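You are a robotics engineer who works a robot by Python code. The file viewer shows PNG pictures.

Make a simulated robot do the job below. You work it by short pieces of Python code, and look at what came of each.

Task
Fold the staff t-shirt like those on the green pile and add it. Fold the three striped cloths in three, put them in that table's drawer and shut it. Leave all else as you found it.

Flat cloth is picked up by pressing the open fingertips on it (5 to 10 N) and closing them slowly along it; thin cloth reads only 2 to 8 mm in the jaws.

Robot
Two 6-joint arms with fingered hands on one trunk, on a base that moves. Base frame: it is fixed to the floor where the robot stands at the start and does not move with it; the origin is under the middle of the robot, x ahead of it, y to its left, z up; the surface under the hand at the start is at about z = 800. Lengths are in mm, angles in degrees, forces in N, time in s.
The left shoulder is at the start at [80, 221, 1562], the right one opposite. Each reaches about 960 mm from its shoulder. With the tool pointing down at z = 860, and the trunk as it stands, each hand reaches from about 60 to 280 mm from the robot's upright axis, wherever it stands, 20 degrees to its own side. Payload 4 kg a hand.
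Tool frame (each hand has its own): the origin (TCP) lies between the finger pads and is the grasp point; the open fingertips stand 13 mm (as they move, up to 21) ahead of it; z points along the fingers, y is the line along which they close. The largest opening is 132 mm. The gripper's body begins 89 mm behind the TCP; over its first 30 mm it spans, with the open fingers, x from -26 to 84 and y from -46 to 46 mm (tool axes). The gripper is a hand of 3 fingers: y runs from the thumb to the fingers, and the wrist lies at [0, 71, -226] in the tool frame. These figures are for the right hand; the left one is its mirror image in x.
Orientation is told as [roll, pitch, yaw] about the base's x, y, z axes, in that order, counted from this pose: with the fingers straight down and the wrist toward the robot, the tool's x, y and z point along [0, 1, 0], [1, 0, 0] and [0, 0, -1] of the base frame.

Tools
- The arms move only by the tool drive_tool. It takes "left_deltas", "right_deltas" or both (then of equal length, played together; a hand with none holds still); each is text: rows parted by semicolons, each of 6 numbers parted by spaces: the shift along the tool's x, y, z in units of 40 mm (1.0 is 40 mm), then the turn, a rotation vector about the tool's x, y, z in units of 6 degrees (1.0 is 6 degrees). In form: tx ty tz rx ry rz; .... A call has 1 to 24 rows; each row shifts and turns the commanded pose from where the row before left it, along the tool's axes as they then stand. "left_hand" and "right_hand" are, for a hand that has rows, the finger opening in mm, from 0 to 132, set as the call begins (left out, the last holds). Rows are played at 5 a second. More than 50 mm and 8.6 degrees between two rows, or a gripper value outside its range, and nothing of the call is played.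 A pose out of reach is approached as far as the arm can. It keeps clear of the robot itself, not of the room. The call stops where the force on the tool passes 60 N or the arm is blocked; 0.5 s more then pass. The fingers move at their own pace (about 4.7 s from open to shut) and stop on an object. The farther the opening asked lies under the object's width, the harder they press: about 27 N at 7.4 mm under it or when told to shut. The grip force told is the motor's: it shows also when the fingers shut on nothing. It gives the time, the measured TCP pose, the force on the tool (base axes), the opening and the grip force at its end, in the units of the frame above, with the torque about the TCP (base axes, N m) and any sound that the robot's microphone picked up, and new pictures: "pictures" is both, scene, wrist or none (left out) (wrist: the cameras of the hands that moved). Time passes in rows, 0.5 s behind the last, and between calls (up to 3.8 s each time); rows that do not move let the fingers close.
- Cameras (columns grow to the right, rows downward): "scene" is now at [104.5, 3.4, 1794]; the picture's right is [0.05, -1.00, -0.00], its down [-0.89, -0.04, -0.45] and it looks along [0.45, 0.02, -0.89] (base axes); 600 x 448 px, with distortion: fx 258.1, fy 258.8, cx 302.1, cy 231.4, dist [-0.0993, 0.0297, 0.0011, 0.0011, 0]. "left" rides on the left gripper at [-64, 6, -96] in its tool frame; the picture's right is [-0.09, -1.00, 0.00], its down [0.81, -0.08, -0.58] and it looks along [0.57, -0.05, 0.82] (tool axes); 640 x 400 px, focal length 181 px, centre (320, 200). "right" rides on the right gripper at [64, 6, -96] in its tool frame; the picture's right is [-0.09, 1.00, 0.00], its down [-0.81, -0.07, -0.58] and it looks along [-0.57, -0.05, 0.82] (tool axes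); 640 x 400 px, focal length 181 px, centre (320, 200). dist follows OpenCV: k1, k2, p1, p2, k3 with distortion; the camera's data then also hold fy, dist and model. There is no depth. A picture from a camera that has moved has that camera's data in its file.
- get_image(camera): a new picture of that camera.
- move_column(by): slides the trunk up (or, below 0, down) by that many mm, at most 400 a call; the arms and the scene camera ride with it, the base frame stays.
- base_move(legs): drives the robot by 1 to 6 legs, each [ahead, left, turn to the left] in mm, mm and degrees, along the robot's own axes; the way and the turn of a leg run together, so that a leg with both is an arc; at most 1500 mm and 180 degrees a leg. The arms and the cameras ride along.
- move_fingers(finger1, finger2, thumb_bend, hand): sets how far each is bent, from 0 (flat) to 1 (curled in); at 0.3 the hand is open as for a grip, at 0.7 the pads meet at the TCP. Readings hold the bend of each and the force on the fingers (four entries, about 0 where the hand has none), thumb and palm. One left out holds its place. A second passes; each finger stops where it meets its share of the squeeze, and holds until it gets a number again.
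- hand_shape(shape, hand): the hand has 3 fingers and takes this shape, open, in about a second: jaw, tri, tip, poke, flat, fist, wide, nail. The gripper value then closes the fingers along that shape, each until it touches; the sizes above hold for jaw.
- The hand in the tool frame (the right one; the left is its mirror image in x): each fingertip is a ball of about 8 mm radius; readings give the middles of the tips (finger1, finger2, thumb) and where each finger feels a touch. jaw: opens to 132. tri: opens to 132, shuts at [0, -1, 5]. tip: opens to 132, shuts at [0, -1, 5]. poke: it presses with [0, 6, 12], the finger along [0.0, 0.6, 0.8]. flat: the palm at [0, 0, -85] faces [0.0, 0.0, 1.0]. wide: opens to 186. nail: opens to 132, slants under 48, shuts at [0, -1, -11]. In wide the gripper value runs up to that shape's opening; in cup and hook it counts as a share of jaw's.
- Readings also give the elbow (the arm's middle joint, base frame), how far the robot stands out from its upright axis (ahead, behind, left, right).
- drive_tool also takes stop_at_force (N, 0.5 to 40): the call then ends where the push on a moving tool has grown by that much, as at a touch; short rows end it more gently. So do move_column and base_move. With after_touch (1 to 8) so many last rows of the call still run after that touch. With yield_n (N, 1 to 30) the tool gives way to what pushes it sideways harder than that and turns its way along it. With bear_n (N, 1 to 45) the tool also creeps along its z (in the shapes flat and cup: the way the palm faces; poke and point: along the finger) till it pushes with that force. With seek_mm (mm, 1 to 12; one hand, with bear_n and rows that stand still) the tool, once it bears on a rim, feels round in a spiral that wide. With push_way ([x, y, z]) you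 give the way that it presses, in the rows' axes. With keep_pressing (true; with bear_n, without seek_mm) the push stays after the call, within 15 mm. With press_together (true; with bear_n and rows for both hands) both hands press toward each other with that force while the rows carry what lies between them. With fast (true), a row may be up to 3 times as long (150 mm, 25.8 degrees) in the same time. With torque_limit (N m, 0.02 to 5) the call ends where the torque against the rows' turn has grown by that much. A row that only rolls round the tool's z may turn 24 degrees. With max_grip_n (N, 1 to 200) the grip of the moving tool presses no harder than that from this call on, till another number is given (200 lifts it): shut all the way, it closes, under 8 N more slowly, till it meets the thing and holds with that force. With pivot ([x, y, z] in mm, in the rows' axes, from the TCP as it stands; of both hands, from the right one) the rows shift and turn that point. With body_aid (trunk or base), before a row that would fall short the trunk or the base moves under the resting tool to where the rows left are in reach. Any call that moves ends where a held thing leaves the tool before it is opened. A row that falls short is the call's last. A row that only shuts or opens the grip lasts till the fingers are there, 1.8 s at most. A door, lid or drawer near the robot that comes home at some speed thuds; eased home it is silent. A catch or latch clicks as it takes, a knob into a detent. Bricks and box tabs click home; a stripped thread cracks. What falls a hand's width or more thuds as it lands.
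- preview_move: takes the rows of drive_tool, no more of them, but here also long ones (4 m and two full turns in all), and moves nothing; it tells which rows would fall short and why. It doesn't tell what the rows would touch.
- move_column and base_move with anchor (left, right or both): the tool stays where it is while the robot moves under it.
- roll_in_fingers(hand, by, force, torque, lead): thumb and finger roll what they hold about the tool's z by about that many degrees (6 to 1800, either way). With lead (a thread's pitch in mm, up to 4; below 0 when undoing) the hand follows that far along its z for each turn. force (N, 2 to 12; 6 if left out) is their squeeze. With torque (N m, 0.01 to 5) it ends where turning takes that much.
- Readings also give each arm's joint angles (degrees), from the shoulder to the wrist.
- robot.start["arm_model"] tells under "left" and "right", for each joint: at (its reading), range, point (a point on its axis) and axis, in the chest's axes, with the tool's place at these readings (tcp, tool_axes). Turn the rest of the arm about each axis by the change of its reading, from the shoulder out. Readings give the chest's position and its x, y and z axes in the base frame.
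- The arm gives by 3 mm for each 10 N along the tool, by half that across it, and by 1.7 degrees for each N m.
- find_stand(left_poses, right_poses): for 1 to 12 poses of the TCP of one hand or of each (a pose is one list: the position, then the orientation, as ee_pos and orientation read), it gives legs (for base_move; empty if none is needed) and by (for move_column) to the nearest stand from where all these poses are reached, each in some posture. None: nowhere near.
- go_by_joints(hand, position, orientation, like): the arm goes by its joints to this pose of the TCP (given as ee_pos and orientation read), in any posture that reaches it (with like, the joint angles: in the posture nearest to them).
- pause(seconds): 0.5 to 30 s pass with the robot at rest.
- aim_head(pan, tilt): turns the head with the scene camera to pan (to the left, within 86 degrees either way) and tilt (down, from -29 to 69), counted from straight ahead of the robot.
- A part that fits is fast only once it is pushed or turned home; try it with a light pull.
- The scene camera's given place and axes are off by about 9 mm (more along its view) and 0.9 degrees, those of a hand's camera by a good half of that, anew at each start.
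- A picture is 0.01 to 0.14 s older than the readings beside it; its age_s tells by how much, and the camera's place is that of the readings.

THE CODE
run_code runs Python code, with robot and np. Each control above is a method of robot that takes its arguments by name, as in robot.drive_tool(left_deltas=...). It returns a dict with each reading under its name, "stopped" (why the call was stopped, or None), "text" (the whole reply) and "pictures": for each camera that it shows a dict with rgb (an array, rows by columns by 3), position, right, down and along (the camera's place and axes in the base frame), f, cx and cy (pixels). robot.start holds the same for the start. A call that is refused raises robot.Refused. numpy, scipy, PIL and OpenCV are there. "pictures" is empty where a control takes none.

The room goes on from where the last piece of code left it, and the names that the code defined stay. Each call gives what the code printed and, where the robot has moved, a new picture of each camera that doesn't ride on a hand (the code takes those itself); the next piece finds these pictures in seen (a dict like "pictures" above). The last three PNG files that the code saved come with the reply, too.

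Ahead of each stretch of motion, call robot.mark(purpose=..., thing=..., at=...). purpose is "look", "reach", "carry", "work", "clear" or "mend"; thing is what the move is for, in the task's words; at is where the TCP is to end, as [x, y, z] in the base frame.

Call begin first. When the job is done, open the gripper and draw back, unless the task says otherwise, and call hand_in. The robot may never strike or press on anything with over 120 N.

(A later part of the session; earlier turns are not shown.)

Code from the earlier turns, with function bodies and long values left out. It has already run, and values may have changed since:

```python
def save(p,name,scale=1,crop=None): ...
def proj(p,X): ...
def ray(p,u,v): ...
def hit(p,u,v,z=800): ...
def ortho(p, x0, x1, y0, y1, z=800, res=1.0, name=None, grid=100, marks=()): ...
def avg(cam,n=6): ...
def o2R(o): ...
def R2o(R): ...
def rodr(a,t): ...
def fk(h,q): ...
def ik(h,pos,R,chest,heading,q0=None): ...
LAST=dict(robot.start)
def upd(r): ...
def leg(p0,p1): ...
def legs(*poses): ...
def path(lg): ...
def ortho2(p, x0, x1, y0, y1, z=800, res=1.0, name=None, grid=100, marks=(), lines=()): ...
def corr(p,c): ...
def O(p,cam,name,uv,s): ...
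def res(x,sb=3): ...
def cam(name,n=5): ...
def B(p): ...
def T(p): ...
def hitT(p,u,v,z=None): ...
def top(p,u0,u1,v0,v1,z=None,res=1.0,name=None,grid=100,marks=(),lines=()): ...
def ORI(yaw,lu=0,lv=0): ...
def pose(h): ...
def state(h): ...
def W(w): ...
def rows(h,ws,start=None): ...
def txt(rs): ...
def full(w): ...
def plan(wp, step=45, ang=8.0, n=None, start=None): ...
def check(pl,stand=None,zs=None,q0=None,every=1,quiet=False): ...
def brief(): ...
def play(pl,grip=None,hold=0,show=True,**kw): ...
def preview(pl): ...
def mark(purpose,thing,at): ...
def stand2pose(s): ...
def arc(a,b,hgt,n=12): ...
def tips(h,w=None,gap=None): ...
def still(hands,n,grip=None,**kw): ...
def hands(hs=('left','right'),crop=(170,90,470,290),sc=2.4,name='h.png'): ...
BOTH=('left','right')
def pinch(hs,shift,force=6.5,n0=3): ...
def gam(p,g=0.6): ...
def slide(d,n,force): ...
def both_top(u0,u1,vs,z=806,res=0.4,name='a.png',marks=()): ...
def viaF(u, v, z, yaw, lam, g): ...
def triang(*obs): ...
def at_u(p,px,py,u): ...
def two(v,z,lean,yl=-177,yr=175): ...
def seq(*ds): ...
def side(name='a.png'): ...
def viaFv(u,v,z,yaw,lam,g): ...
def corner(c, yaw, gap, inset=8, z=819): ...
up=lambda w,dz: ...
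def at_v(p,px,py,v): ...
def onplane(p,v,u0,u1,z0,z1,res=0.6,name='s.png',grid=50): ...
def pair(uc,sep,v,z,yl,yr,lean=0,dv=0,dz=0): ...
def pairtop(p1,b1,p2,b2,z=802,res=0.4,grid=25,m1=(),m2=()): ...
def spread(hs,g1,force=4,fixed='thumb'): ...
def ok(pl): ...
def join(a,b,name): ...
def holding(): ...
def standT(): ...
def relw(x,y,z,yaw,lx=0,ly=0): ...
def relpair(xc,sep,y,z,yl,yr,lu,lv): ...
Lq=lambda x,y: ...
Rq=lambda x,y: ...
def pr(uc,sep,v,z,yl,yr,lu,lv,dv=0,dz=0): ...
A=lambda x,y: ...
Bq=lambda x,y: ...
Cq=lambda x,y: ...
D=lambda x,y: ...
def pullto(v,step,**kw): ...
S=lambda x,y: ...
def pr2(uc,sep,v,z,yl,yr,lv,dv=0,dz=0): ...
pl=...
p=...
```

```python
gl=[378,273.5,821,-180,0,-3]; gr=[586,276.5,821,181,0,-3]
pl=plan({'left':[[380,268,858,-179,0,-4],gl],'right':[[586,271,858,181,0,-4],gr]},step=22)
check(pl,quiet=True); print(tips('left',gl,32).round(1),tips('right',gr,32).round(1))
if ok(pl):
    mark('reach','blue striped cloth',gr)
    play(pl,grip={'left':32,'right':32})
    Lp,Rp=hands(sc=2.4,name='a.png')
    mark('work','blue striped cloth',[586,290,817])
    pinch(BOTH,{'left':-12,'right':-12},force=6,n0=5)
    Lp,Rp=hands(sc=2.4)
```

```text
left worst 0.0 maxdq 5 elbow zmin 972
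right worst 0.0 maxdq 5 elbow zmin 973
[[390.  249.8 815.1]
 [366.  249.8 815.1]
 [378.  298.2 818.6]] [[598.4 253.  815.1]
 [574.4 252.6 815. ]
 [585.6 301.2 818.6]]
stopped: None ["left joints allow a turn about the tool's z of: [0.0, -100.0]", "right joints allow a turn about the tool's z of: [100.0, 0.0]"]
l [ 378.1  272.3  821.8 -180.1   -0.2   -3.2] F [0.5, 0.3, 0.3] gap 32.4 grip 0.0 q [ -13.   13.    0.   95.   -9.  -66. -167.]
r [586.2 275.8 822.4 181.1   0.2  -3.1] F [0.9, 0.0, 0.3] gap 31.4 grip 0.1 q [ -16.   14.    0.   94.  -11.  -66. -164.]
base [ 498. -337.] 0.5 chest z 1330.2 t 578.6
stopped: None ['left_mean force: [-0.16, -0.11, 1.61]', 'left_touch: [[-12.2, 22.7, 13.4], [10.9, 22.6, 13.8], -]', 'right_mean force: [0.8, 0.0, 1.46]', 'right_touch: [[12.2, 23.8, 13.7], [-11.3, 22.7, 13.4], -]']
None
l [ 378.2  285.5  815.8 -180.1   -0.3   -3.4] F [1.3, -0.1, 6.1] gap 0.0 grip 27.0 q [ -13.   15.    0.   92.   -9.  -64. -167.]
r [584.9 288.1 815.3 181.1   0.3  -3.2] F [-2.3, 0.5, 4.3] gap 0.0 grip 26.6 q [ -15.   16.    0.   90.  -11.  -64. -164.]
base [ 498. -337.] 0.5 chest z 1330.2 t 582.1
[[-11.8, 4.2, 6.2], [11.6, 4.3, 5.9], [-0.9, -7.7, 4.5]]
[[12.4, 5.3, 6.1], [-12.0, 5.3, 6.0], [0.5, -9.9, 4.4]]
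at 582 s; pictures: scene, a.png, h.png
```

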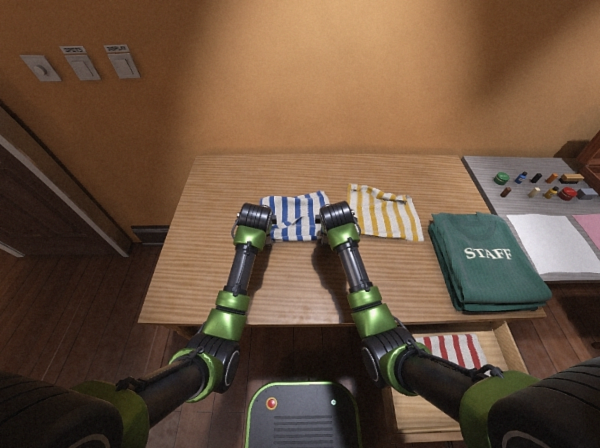

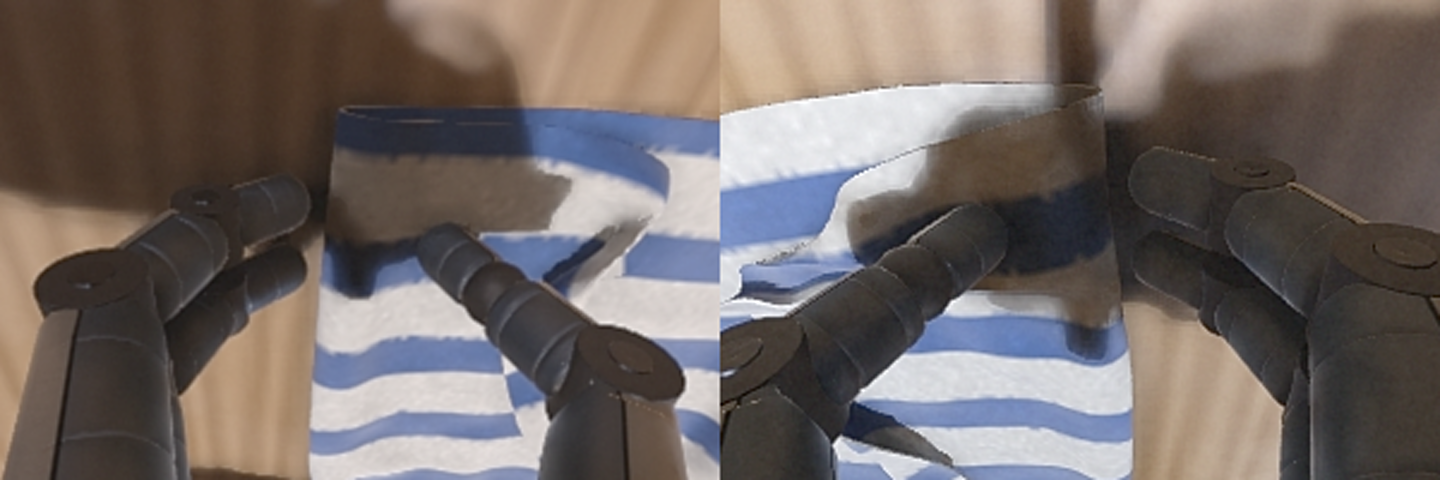

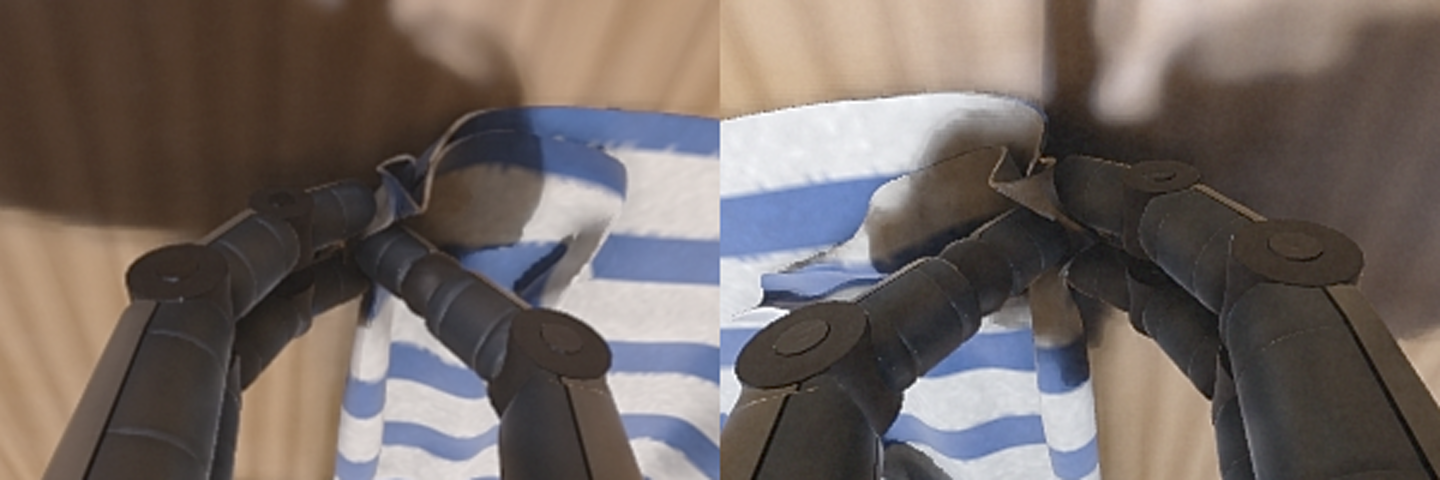

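```python
pl=plan(seq(pr2(482,202,305,865,-180,181,-5,2),pr2(484,202,345,970,-179,179,-12,1),pr2(488,202,345,1125,-177,177,-22)),step=22)
check(pl,every=4)
if ok(pl):
    mark('carry','blue striped cloth',pl['right'][-1])
    play({h:pl[h][:3] for h in pl},show=False)
    if holding(): play({h:pl[h][3:] for h in pl})
    Lp,Rp=hands(crop=(120,0,520,300),sc=1.9); print(LAST['left_fingertips'],LAST['right_fingertips'])
    p=cam('scene',3); save(gam(p,0.7),'s.png',5,crop=(210,100,400,270))
```

```text
l [ 380.  293.  836. -180.   -0.   -4.] [ -13.   17.    0.   92.   -9.  -66. -167.] e0 elbow [ 307. -122.  983.]
l [ 382.  328.  914. -180.    0.   -8.] [ -13.   23.    0.   95.  -10.  -71. -168.] e0 elbow [ 315.  -86. 1000.]
l [ 384.  345.  997. -179.    0.  -14.] [ -13.   27.    0.  101.  -11.  -76. -169.] e0 elbow [ 321.  -62. 1015.]
l [ 386.  345. 1082. -178.    0.  -19.] [ -14.   32.    0.  108.  -13.  -82. -169.] e0 elbow [ 331.  -38. 1034.]
l [ 387.  345. 1125. -177.    0.  -22.] [ -14.   35.    0.  110.  -14.  -85. -170.] e0 elbow [ 336.  -23. 1047.]
left worst 0.0 maxdq 2 elbow zmin 983
r [584. 295. 835. 181.   0.  -4.] [ -15.   18.    0.   90.  -11.  -66. -165.] e0 elbow [ 677. -114.  985.]
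r [584. 329. 914. 180.   0.  -8.] [ -15.   23.    0.   94.  -12.  -71. -166.] e0 elbow [ 669.  -81. 1002.]
r [586. 345. 997. 179.   0. -14.] [ -15.   28.    0.  100.  -14.  -76. -166.] e0 elbow [ 662.  -58. 1017.]
r [ 588.  345. 1082.  177.    0.  -19.] [ -16.   32.    0.  107.  -15.  -82. -167.] e0 elbow [ 654.  -35. 1035.]
r [ 589.  345. 1125.  177.    0.  -22.] [ -16.   35.    0.  110.  -16.  -85. -168.] e0 elbow [ 649.  -21. 1047.]
right worst 0.0 maxdq 2 elbow zmin 985
stopped: None ["left joints allow a turn about the tool's z of: [0.0, -100.0]", "right joints allow a turn about the tool's z of: [90.0, 0.0]"]
stopped: None ["left joints allow a turn about the tool's z of: [0.0, -70.0]", "right joints allow a turn about the tool's z of: [70.0, 0.0]"]
l [ 387.7  344.4 1125.5 -176.8    0.2  -22.1] F [-0.3, 0.8, 0.9] gap 0.0 grip 26.9 q [ -15.   35.    0.  112.  -15.  -86. -170.]
r [ 588.9  344.1 1125.4  177.3    0.   -22. ] F [0.9, 0.3, 0.2] gap 0.0 grip 27.3 q [ -16.   35.    0.  112.  -16.  -86. -169.]
base [ 498. -337.] 0.5 chest z 1330.2 t 586.7
[[-11.8, 4.2, 6.2], [12.0, 3.2, 4.7], [-0.1, -5.9, 3.9]] [[12.1, 4.1, 5.2], [-11.4, 5.1, 5.5], [-0.1, -9.2, 3.8]]
at 588 s; pictures: scene, h.png, s.png
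```

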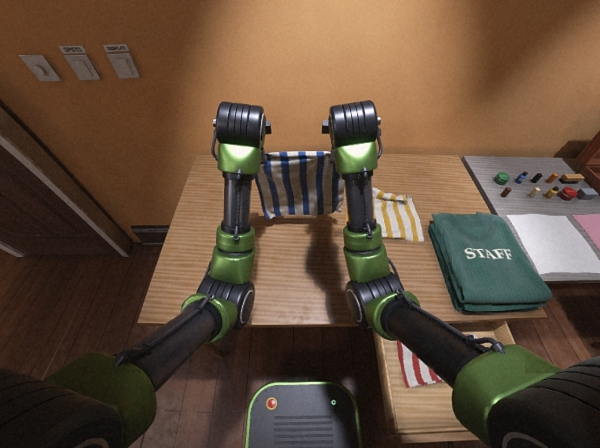

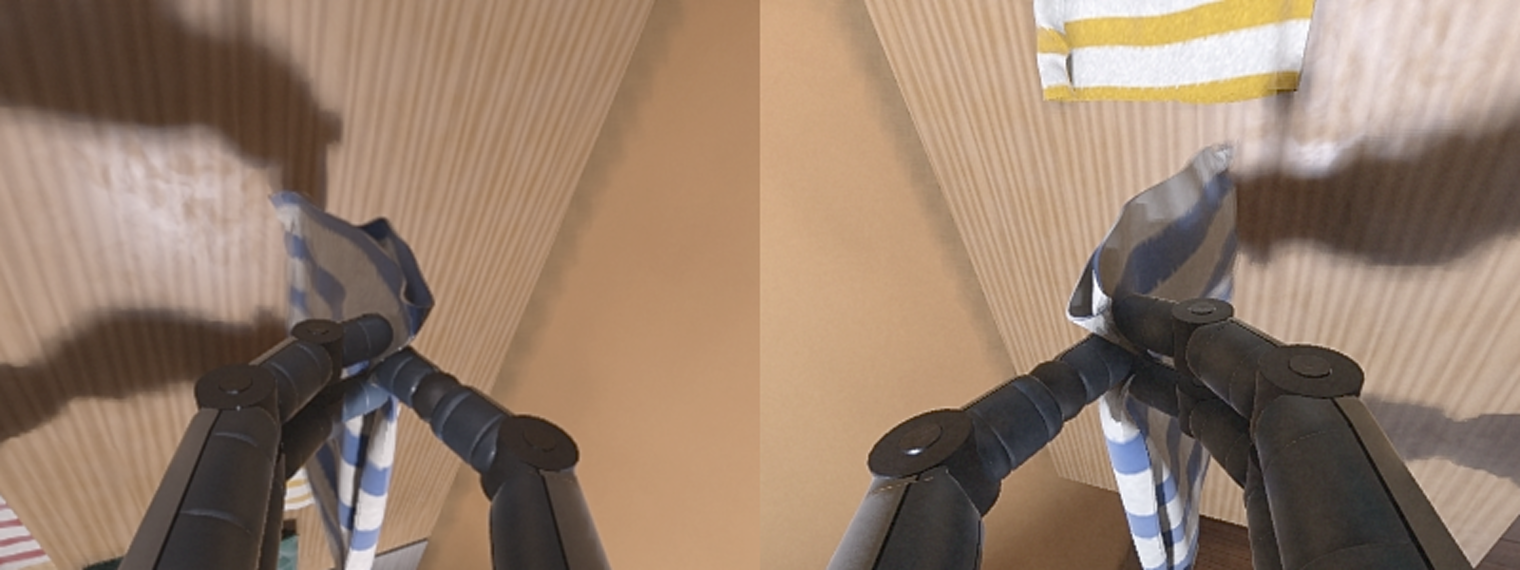

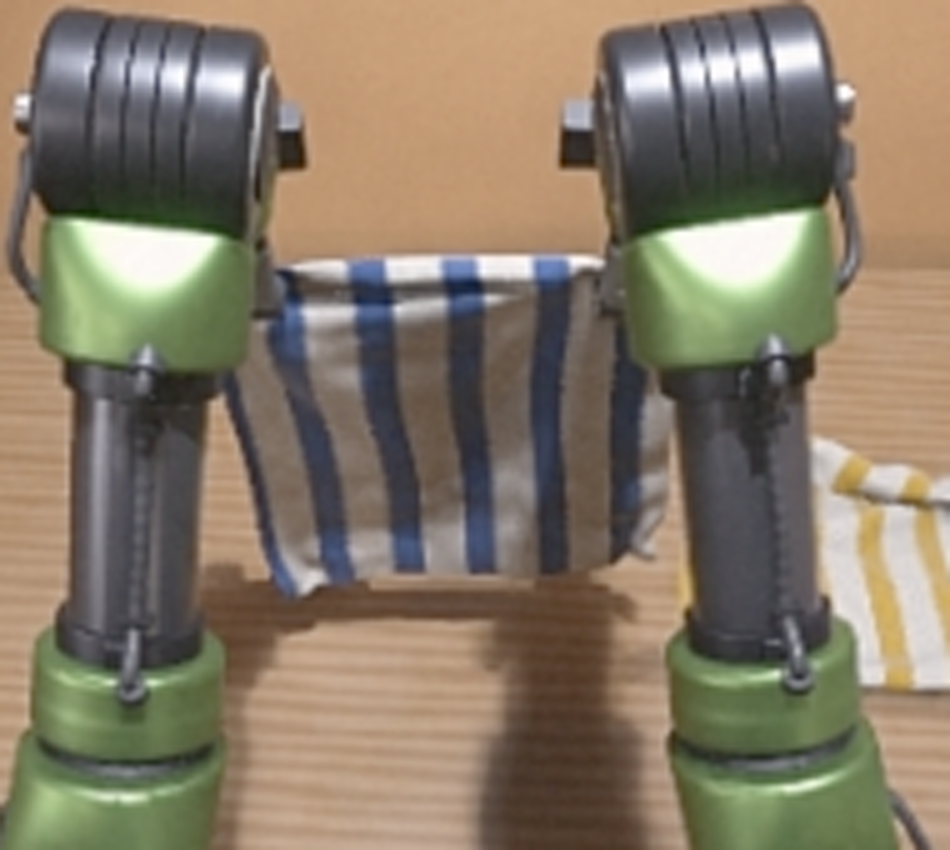

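```python
st=(932,-815,0)
mark('carry','blue striped cloth',[1028,-134,1125])
r=upd(robot.base_move(legs=legs(stand2pose(st)))); print(r['stopped']); brief(); print(LAST['left_fingertips'],LAST['right_fingertips'])
```

```text
None
l [ 828.6 -129.7 1124.9 -177.1   -0.   -22. ] F [0.6, 0.6, 0.4] gap 0.0 grip 26.6 q [ -15.   35.    0.  112.  -15.  -86. -170.]
r [1030.2 -131.  1125.   177.    -0.2  -22. ] F [0.9, -0.3, 0.5] gap 0.0 grip 27.2 q [ -16.   35.    0.  112.  -16.  -86. -169.]
base [ 938. -812.] 0.1 chest z 1330.2 t 592.7
[[-11.8, 4.2, 6.2], [12.0, 3.2, 4.7], [-0.1, -5.9, 3.9]] [[12.1, 4.1, 5.2], [-11.4, 5.1, 5.5], [-0.1, -9.2, 3.8]]
at 593 s; pictures: scene
```

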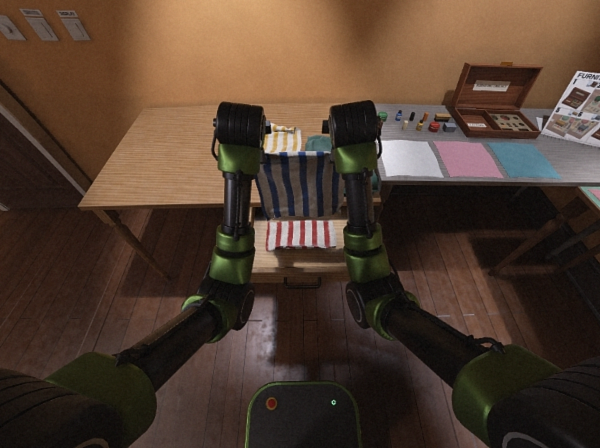

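```python
p=cam('scene',8); L=state('left');R=state('right'); vv=(L[1]+R[1])/2
onplane(p,vv,740,1140,780,1180)
Lp,Rp=hands(crop=(120,0,520,300),sc=1.9)
pairtop(Lp,(700,950,-320,40),Rp,(930,1180,-320,40),z=696,res=0.4)
```

```text
at 594 s; pictures: s.png, h.png, a.png
```

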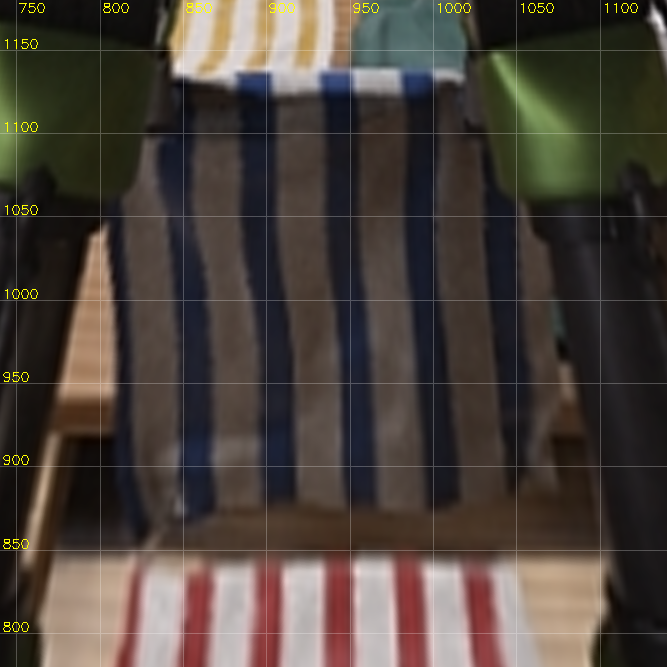

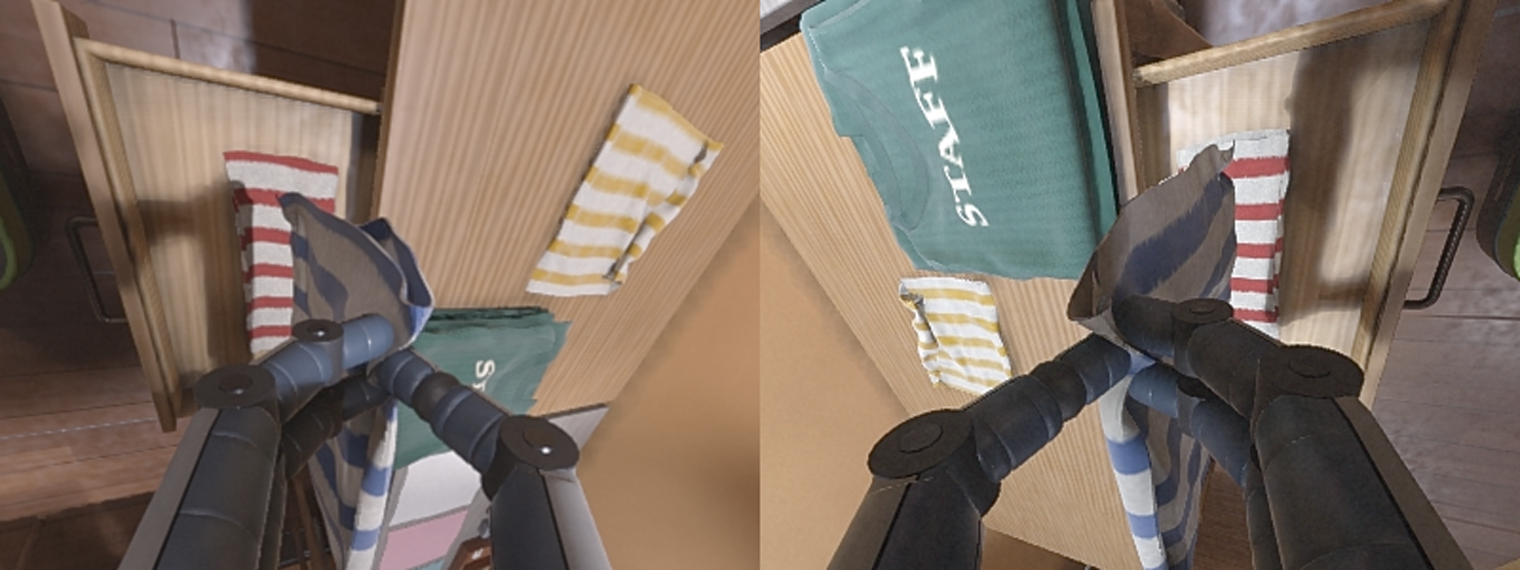

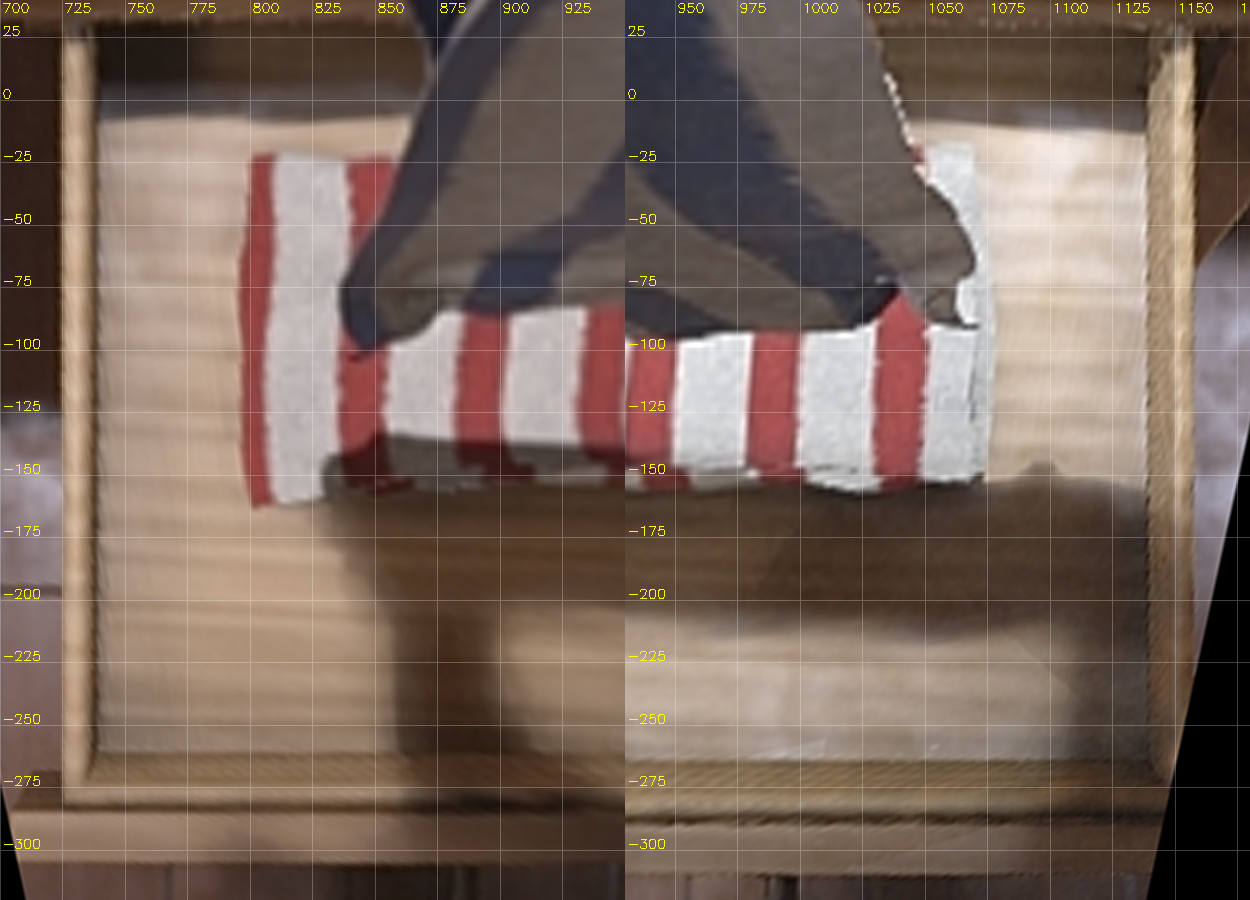

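```python
pl=plan(seq(pr2(930,201,-108,1000,-178,178,-14),pr2(930,201,-138,962,-179,179,-11),pr2(930,201,-203,895,-180,180,-6),pr2(930,201,-262,834,-180,180,0)),step=16,ang=4)
check(pl,every=5)
if ok(pl):
    mark('work','blue striped cloth',pl['right'][-1])
    play(pl)
    Lp,Rp=hands(crop=(120,0,520,300),sc=1.9)
    p=cam('scene',5); top(p,700,1180,-320,40,z=708,res=0.45,name='s.png',grid=50)
    pairtop(Lp,(740,950,-300,-20),Rp,(930,1140,-300,-20),z=702,res=0.3)
```

```text
l [ 829. -124. 1111. -177.   -0.  -21.] [ -14.   34.    0.  109.  -14.  -84. -169.] e0 elbow [ 774. -498. 1043.]
l [ 829. -109. 1035. -178.   -0.  -16.] [ -14.   31.    0.  101.  -13.  -77. -168.] e0 elbow [ 767. -512. 1031.]
l [ 830. -133.  967. -179.    0.  -11.] [ -14.   26.    0.   99.  -12.  -75. -167.] e0 elbow [ 760. -541. 1010.]
l [ 830. -186.  912. -180.    0.   -7.] [ -15.   17.    0.  103.  -11.  -75. -167.] e0 elbow [ 751. -589.  985.]
l [ 830. -240.  856. -180.    0.   -2.] [ -16.   10.    0.  105.  -11.  -74. -165.] e0 elbow [ 742. -634.  968.]
l [ 830. -262.  834. -180.    0.    0.] [ -16.    7.    0.  105.  -11.  -74. -165.] e0 elbow [ 738. -650.  964.]
left worst 0.0 maxdq 3 elbow zmin 964
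r [1030. -125. 1111.  177.   -0.  -21.] [ -16.   35.    0.  109.  -16.  -84. -168.] e0 elbow [1090. -498. 1044.]
r [1030. -109. 1035.  178.   -0.  -16.] [ -15.   32.    0.  100.  -14.  -77. -167.] e0 elbow [1098. -511. 1032.]
r [1030. -133.  967.  179.    0.  -11.] [ -15.   26.    0.   98.  -13.  -75. -166.] e0 elbow [1106. -540. 1011.]
r [1030. -186.  912.  180.    0.   -7.] [ -16.   18.    0.  103.  -12.  -75. -166.] e0 elbow [1115. -588.  985.]
r [1030. -240.  856.  180.    0.   -2.] [ -17.   10.    0.  104.  -12.  -74. -164.] e0 elbow [1126. -632.  969.]
r [1030. -262.  834.  180.    0.    0.] [ -17.    8.    0.  104.  -12.  -74. -163.] e0 elbow [1130. -648.  964.]
right worst 0.0 maxdq 3 elbow zmin 964
stopped: None ["left joints allow a turn about the tool's z of: [0.0, -80.0]", "right joints allow a turn about the tool's z of: [80.0, 0.0]"]
l [ 829.6 -261.9  834.4 -179.9    0.    -0. ] F [0.6, 0.4, 0.1] gap 0.0 grip 26.7 q [ -16.    7.    0.  106.  -11.  -74. -164.]
r [1030.5 -262.6  834.5  179.9   -0.    -0.1] F [0.2, 0.7, 0.1] gap 0.0 grip 26.8 q [ -17.    8.    0.  105.  -12.  -74. -163.]
base [ 938. -812.] 0.1 chest z 1330.2 t 599.5
at 600 s; pictures: scene, h.png, s.png, a.png
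```

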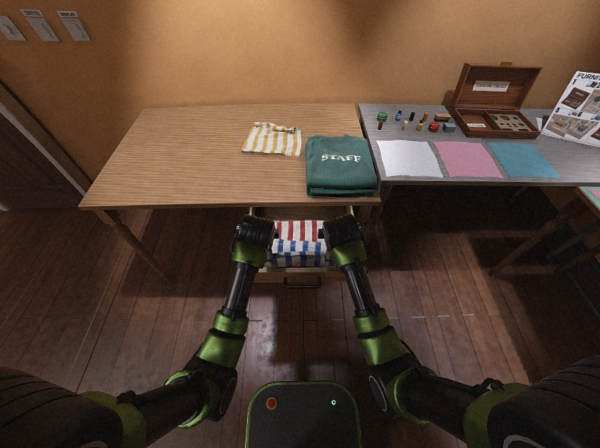

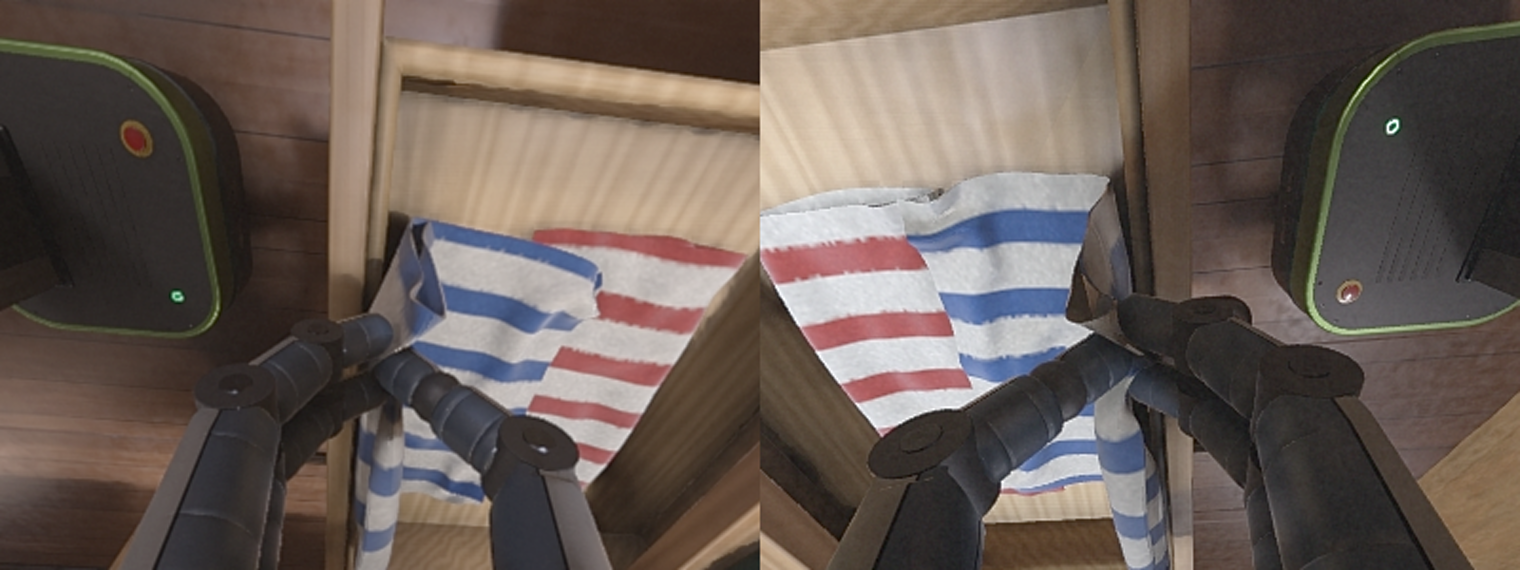

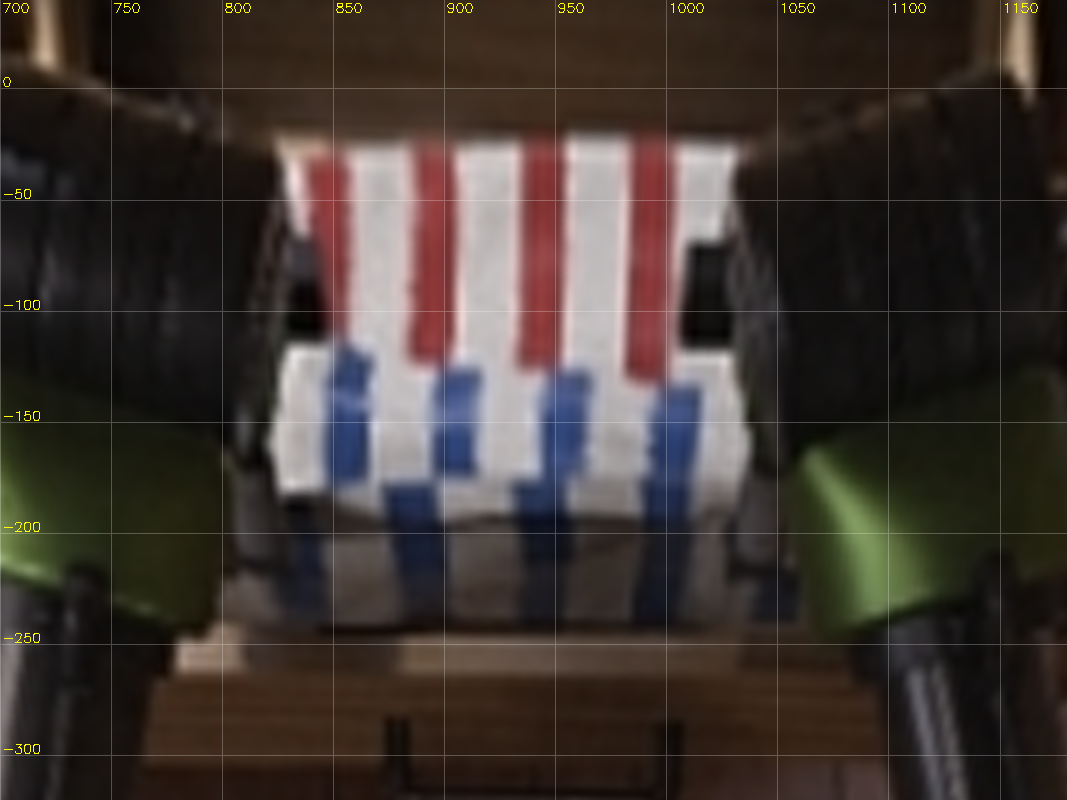

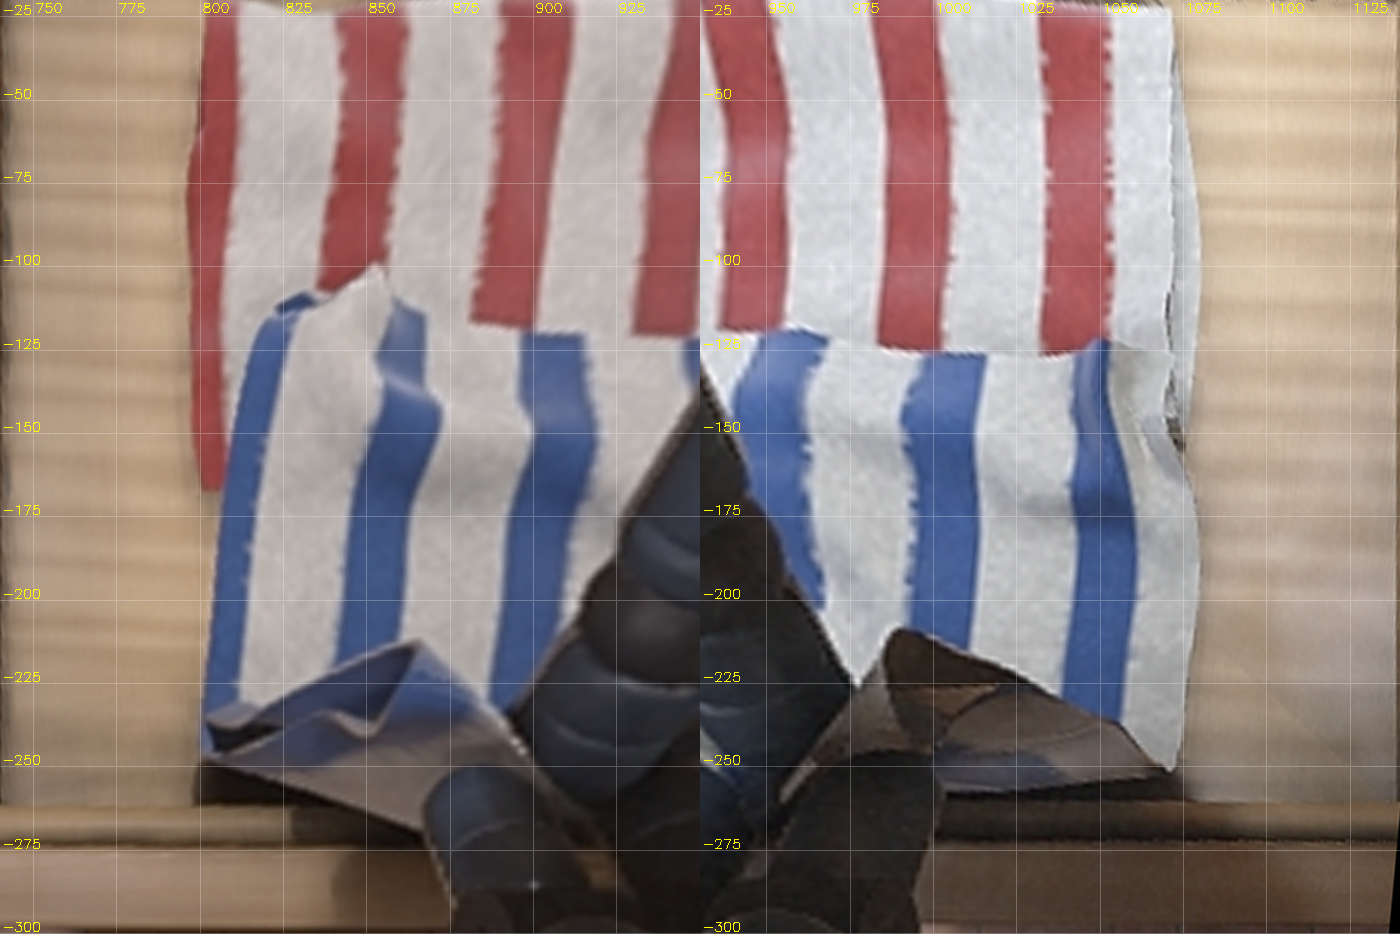

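```python
pl=plan(seq(pr2(931,201,-250,820,-180,180,2),pr2(934,201,-198,772,-180,179,9,-2),pr2(937,201,-140,735,-181,178,16,-5)),step=13,ang=4)
check(pl,every=4)
if ok(pl):
    mark('work','blue striped cloth',pl['right'][-1])
    play(pl)
    Lp,Rp=hands(sc=2.4,crop=(150,20,490,290))
    p=cam('scene',5); top(p,700,1180,-320,40,z=712,res=0.45,name='s.png',grid=50)
    pairtop(Lp,(740,950,-300,-20),Rp,(930,1140,-300,-20),z=708,res=0.3)
```

```text
l [ 830. -254.  825. -180.    0.    1.] [ -16.    9.    0.  101.  -10.  -73. -165.] e0 elbow [ 741. -641.  967.]
l [ 832. -219.  790. -180.    0.    6.] [ -14.   16.    0.   86.   -8.  -70. -165.] e0 elbow [ 749. -597.  982.]
l [ 834. -180.  760. -180.    0.   11.] [ -13.   26.    0.   68.   -7.  -66. -166.] e0 elbow [ 758. -542. 1011.]
l [ 836. -138.  735. -181.    0.   16.] [ -12.   41.    0.   37.   -5.  -55. -167.] e0 elbow [ 770. -465. 1075.]
left worst 0.0 maxdq 10 elbow zmin 967
r [1031. -255.  825.  180.   -0.    1.] [ -17.    9.    0.  101.  -11.  -73. -164.] e0 elbow [1128. -640.  967.]
r [1033. -220.  790.  180.    0.    6.] [ -15.   16.    0.   86.   -9.  -70. -164.] e0 elbow [1120. -597.  982.]
r [1035. -183.  760.  179.    0.   11.] [ -13.   25.    0.   68.   -8.  -66. -164.] e0 elbow [1112. -544. 1009.]
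r [1038. -142.  735.  178.    0.   16.] [ -12.   39.    0.   41.   -7.  -57. -164.] e0 elbow [1102. -472. 1066.]
right worst 0.0 maxdq 9 elbow zmin 967
stopped: None ["left joints allow a turn about the tool's z of: [0.0, -30.0]", "right joints allow a turn about the tool's z of: [30.0, 0.0]"]
l [ 836.2 -137.6  735.3 -181.1   -0.1   15.9] F [-1.0, -0.7, -1.0] gap 0.0 grip 26.6 q [ -12.   40.    0.   42.   -5.  -57. -168.]
r [1036.8 -142.1  734.8  178.3   -0.    16. ] F [-0.1, -0.1, 0.0] gap 0.0 grip 26.8 q [ -12.   38.    0.   44.   -7.  -59. -164.]
base [ 938. -812.] 0.1 chest z 1330.2 t 603.0
at 603 s; pictures: scene, h.png, s.png, a.png
```

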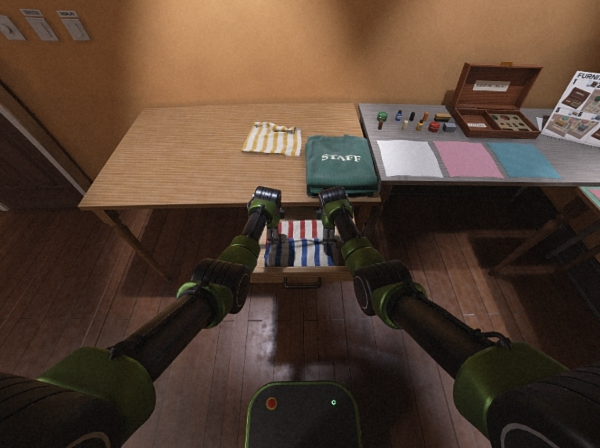

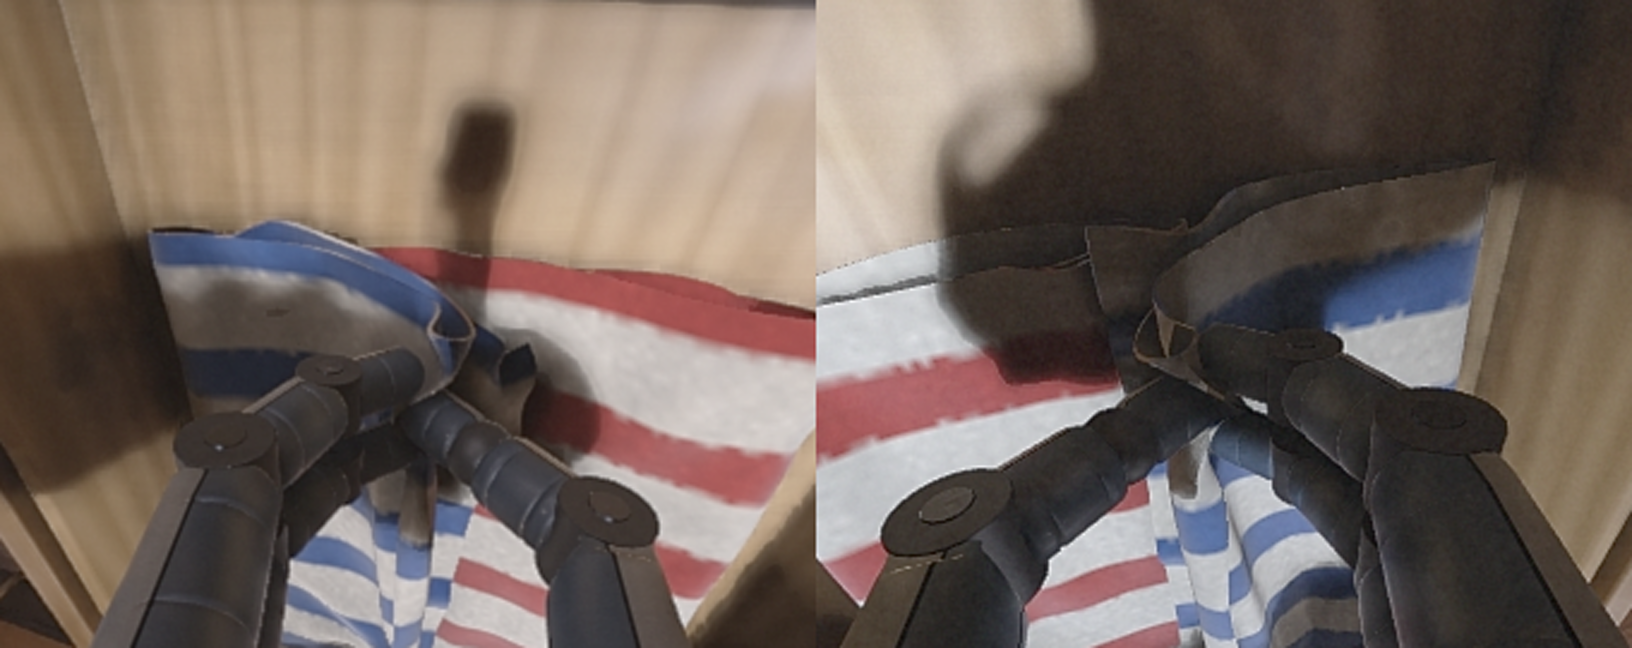

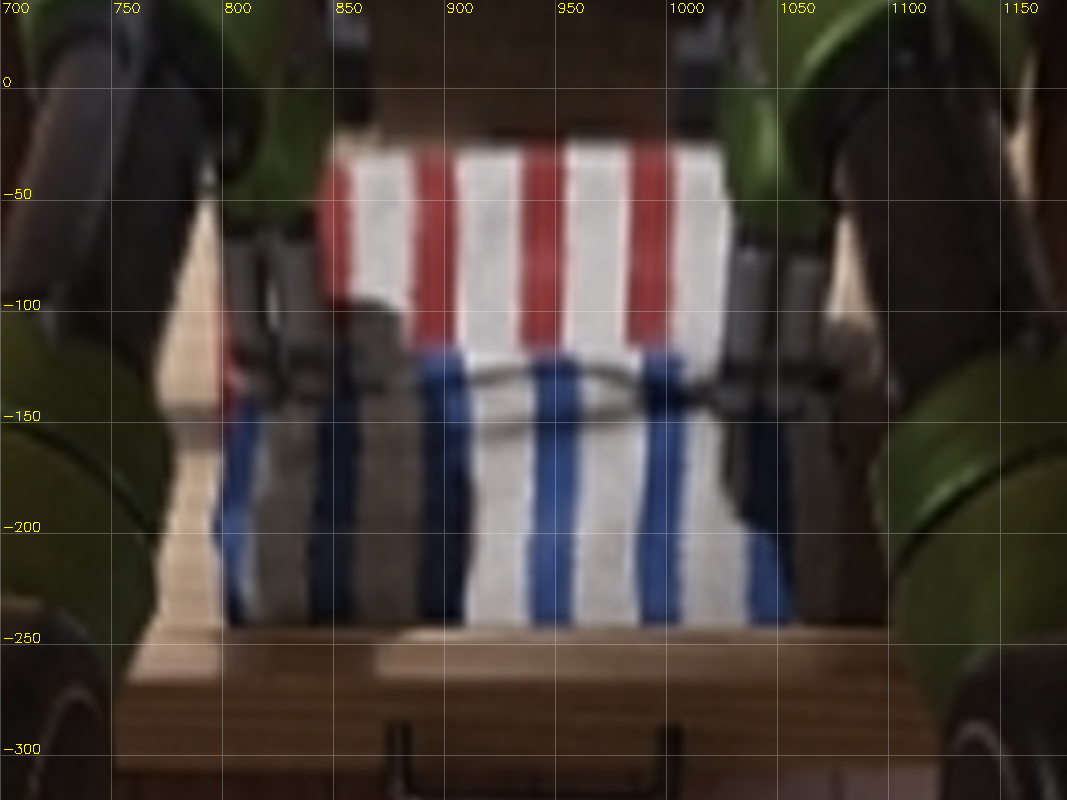

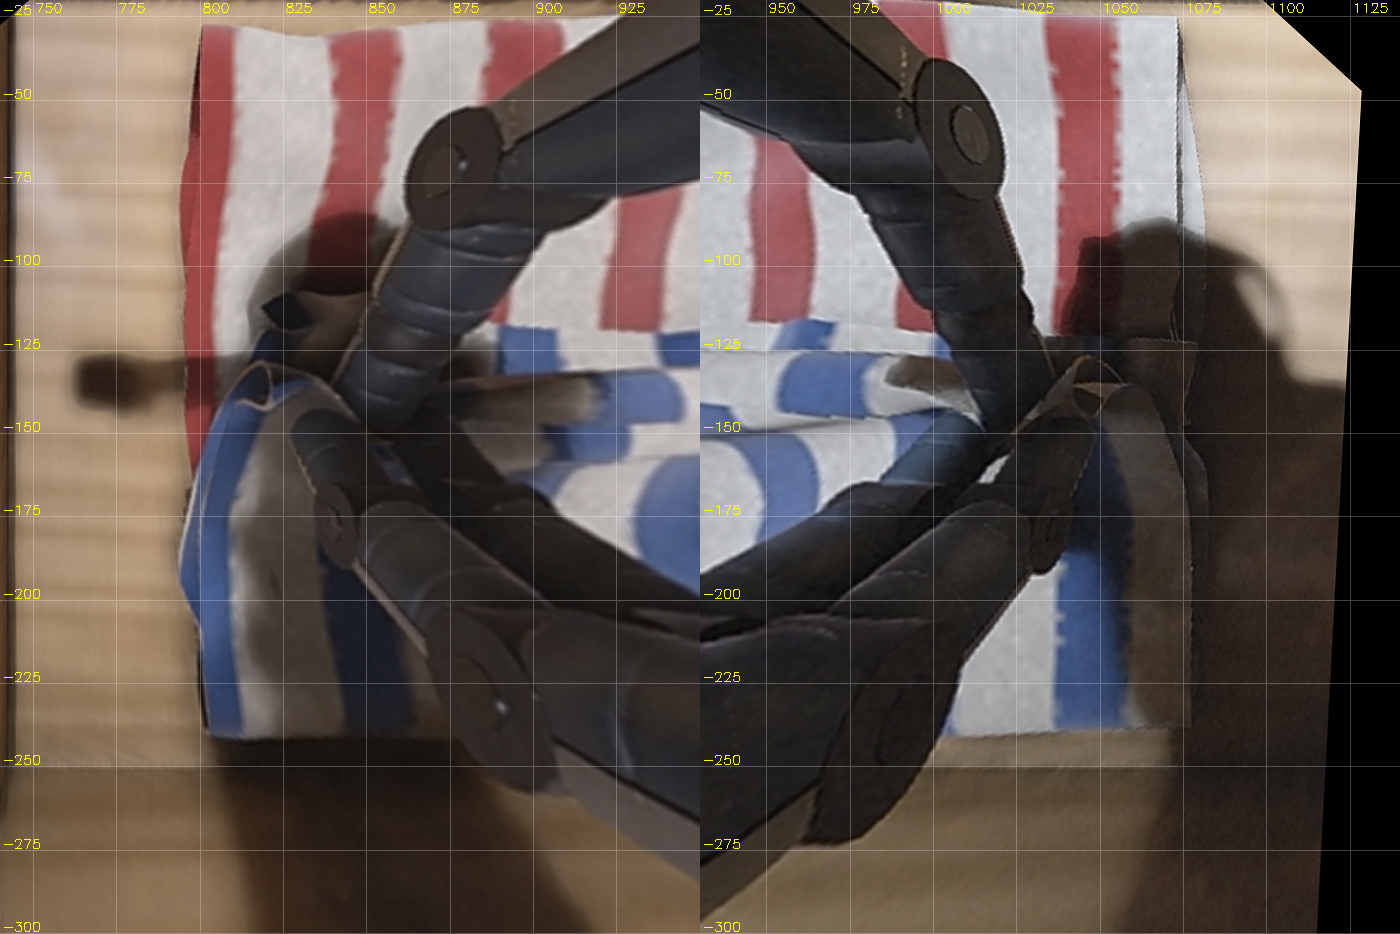

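```python
play(plan(seq(pr2(937,201,-131,732,-181,178,17,-4)),step=6),show=False)
mark('clear','blue striped cloth',[1037,-120,900])
still(BOTH,5,grip=30); brief()
Lp,Rp=hands(sc=2.4,crop=(150,20,490,290))
p=cam('scene',5); top(p,700,1180,-320,40,z=712,res=0.45,name='s.png',grid=50)
```

```text
stopped: None ["left joints allow a turn about the tool's z of: [0.0, -20.0]", "right joints allow a turn about the tool's z of: [20.0, 0.0]"]
stopped: None ['left_mean force: [-0.75, -0.59, -0.47]', 'right_mean force: [0.39, 0.15, -0.29]']
l [ 837.1 -128.5  731.5 -181.2    0.1   17.2] F [-0.7, -0.8, -0.4] gap 30.5 grip 0.0 q [ -12.   45.    0.   31.   -5.  -53. -168.]
r [1038.1 -133.4  731.8  177.7    0.2   17.2] F [0.3, 0.0, -0.5] gap 31.2 grip 0.0 q [ -11.   42.    0.   36.   -7.  -56. -164.]
base [ 938. -812.] 0.1 chest z 1330.2 t 606.6
at 607 s; pictures: scene, h.png, s.png
```

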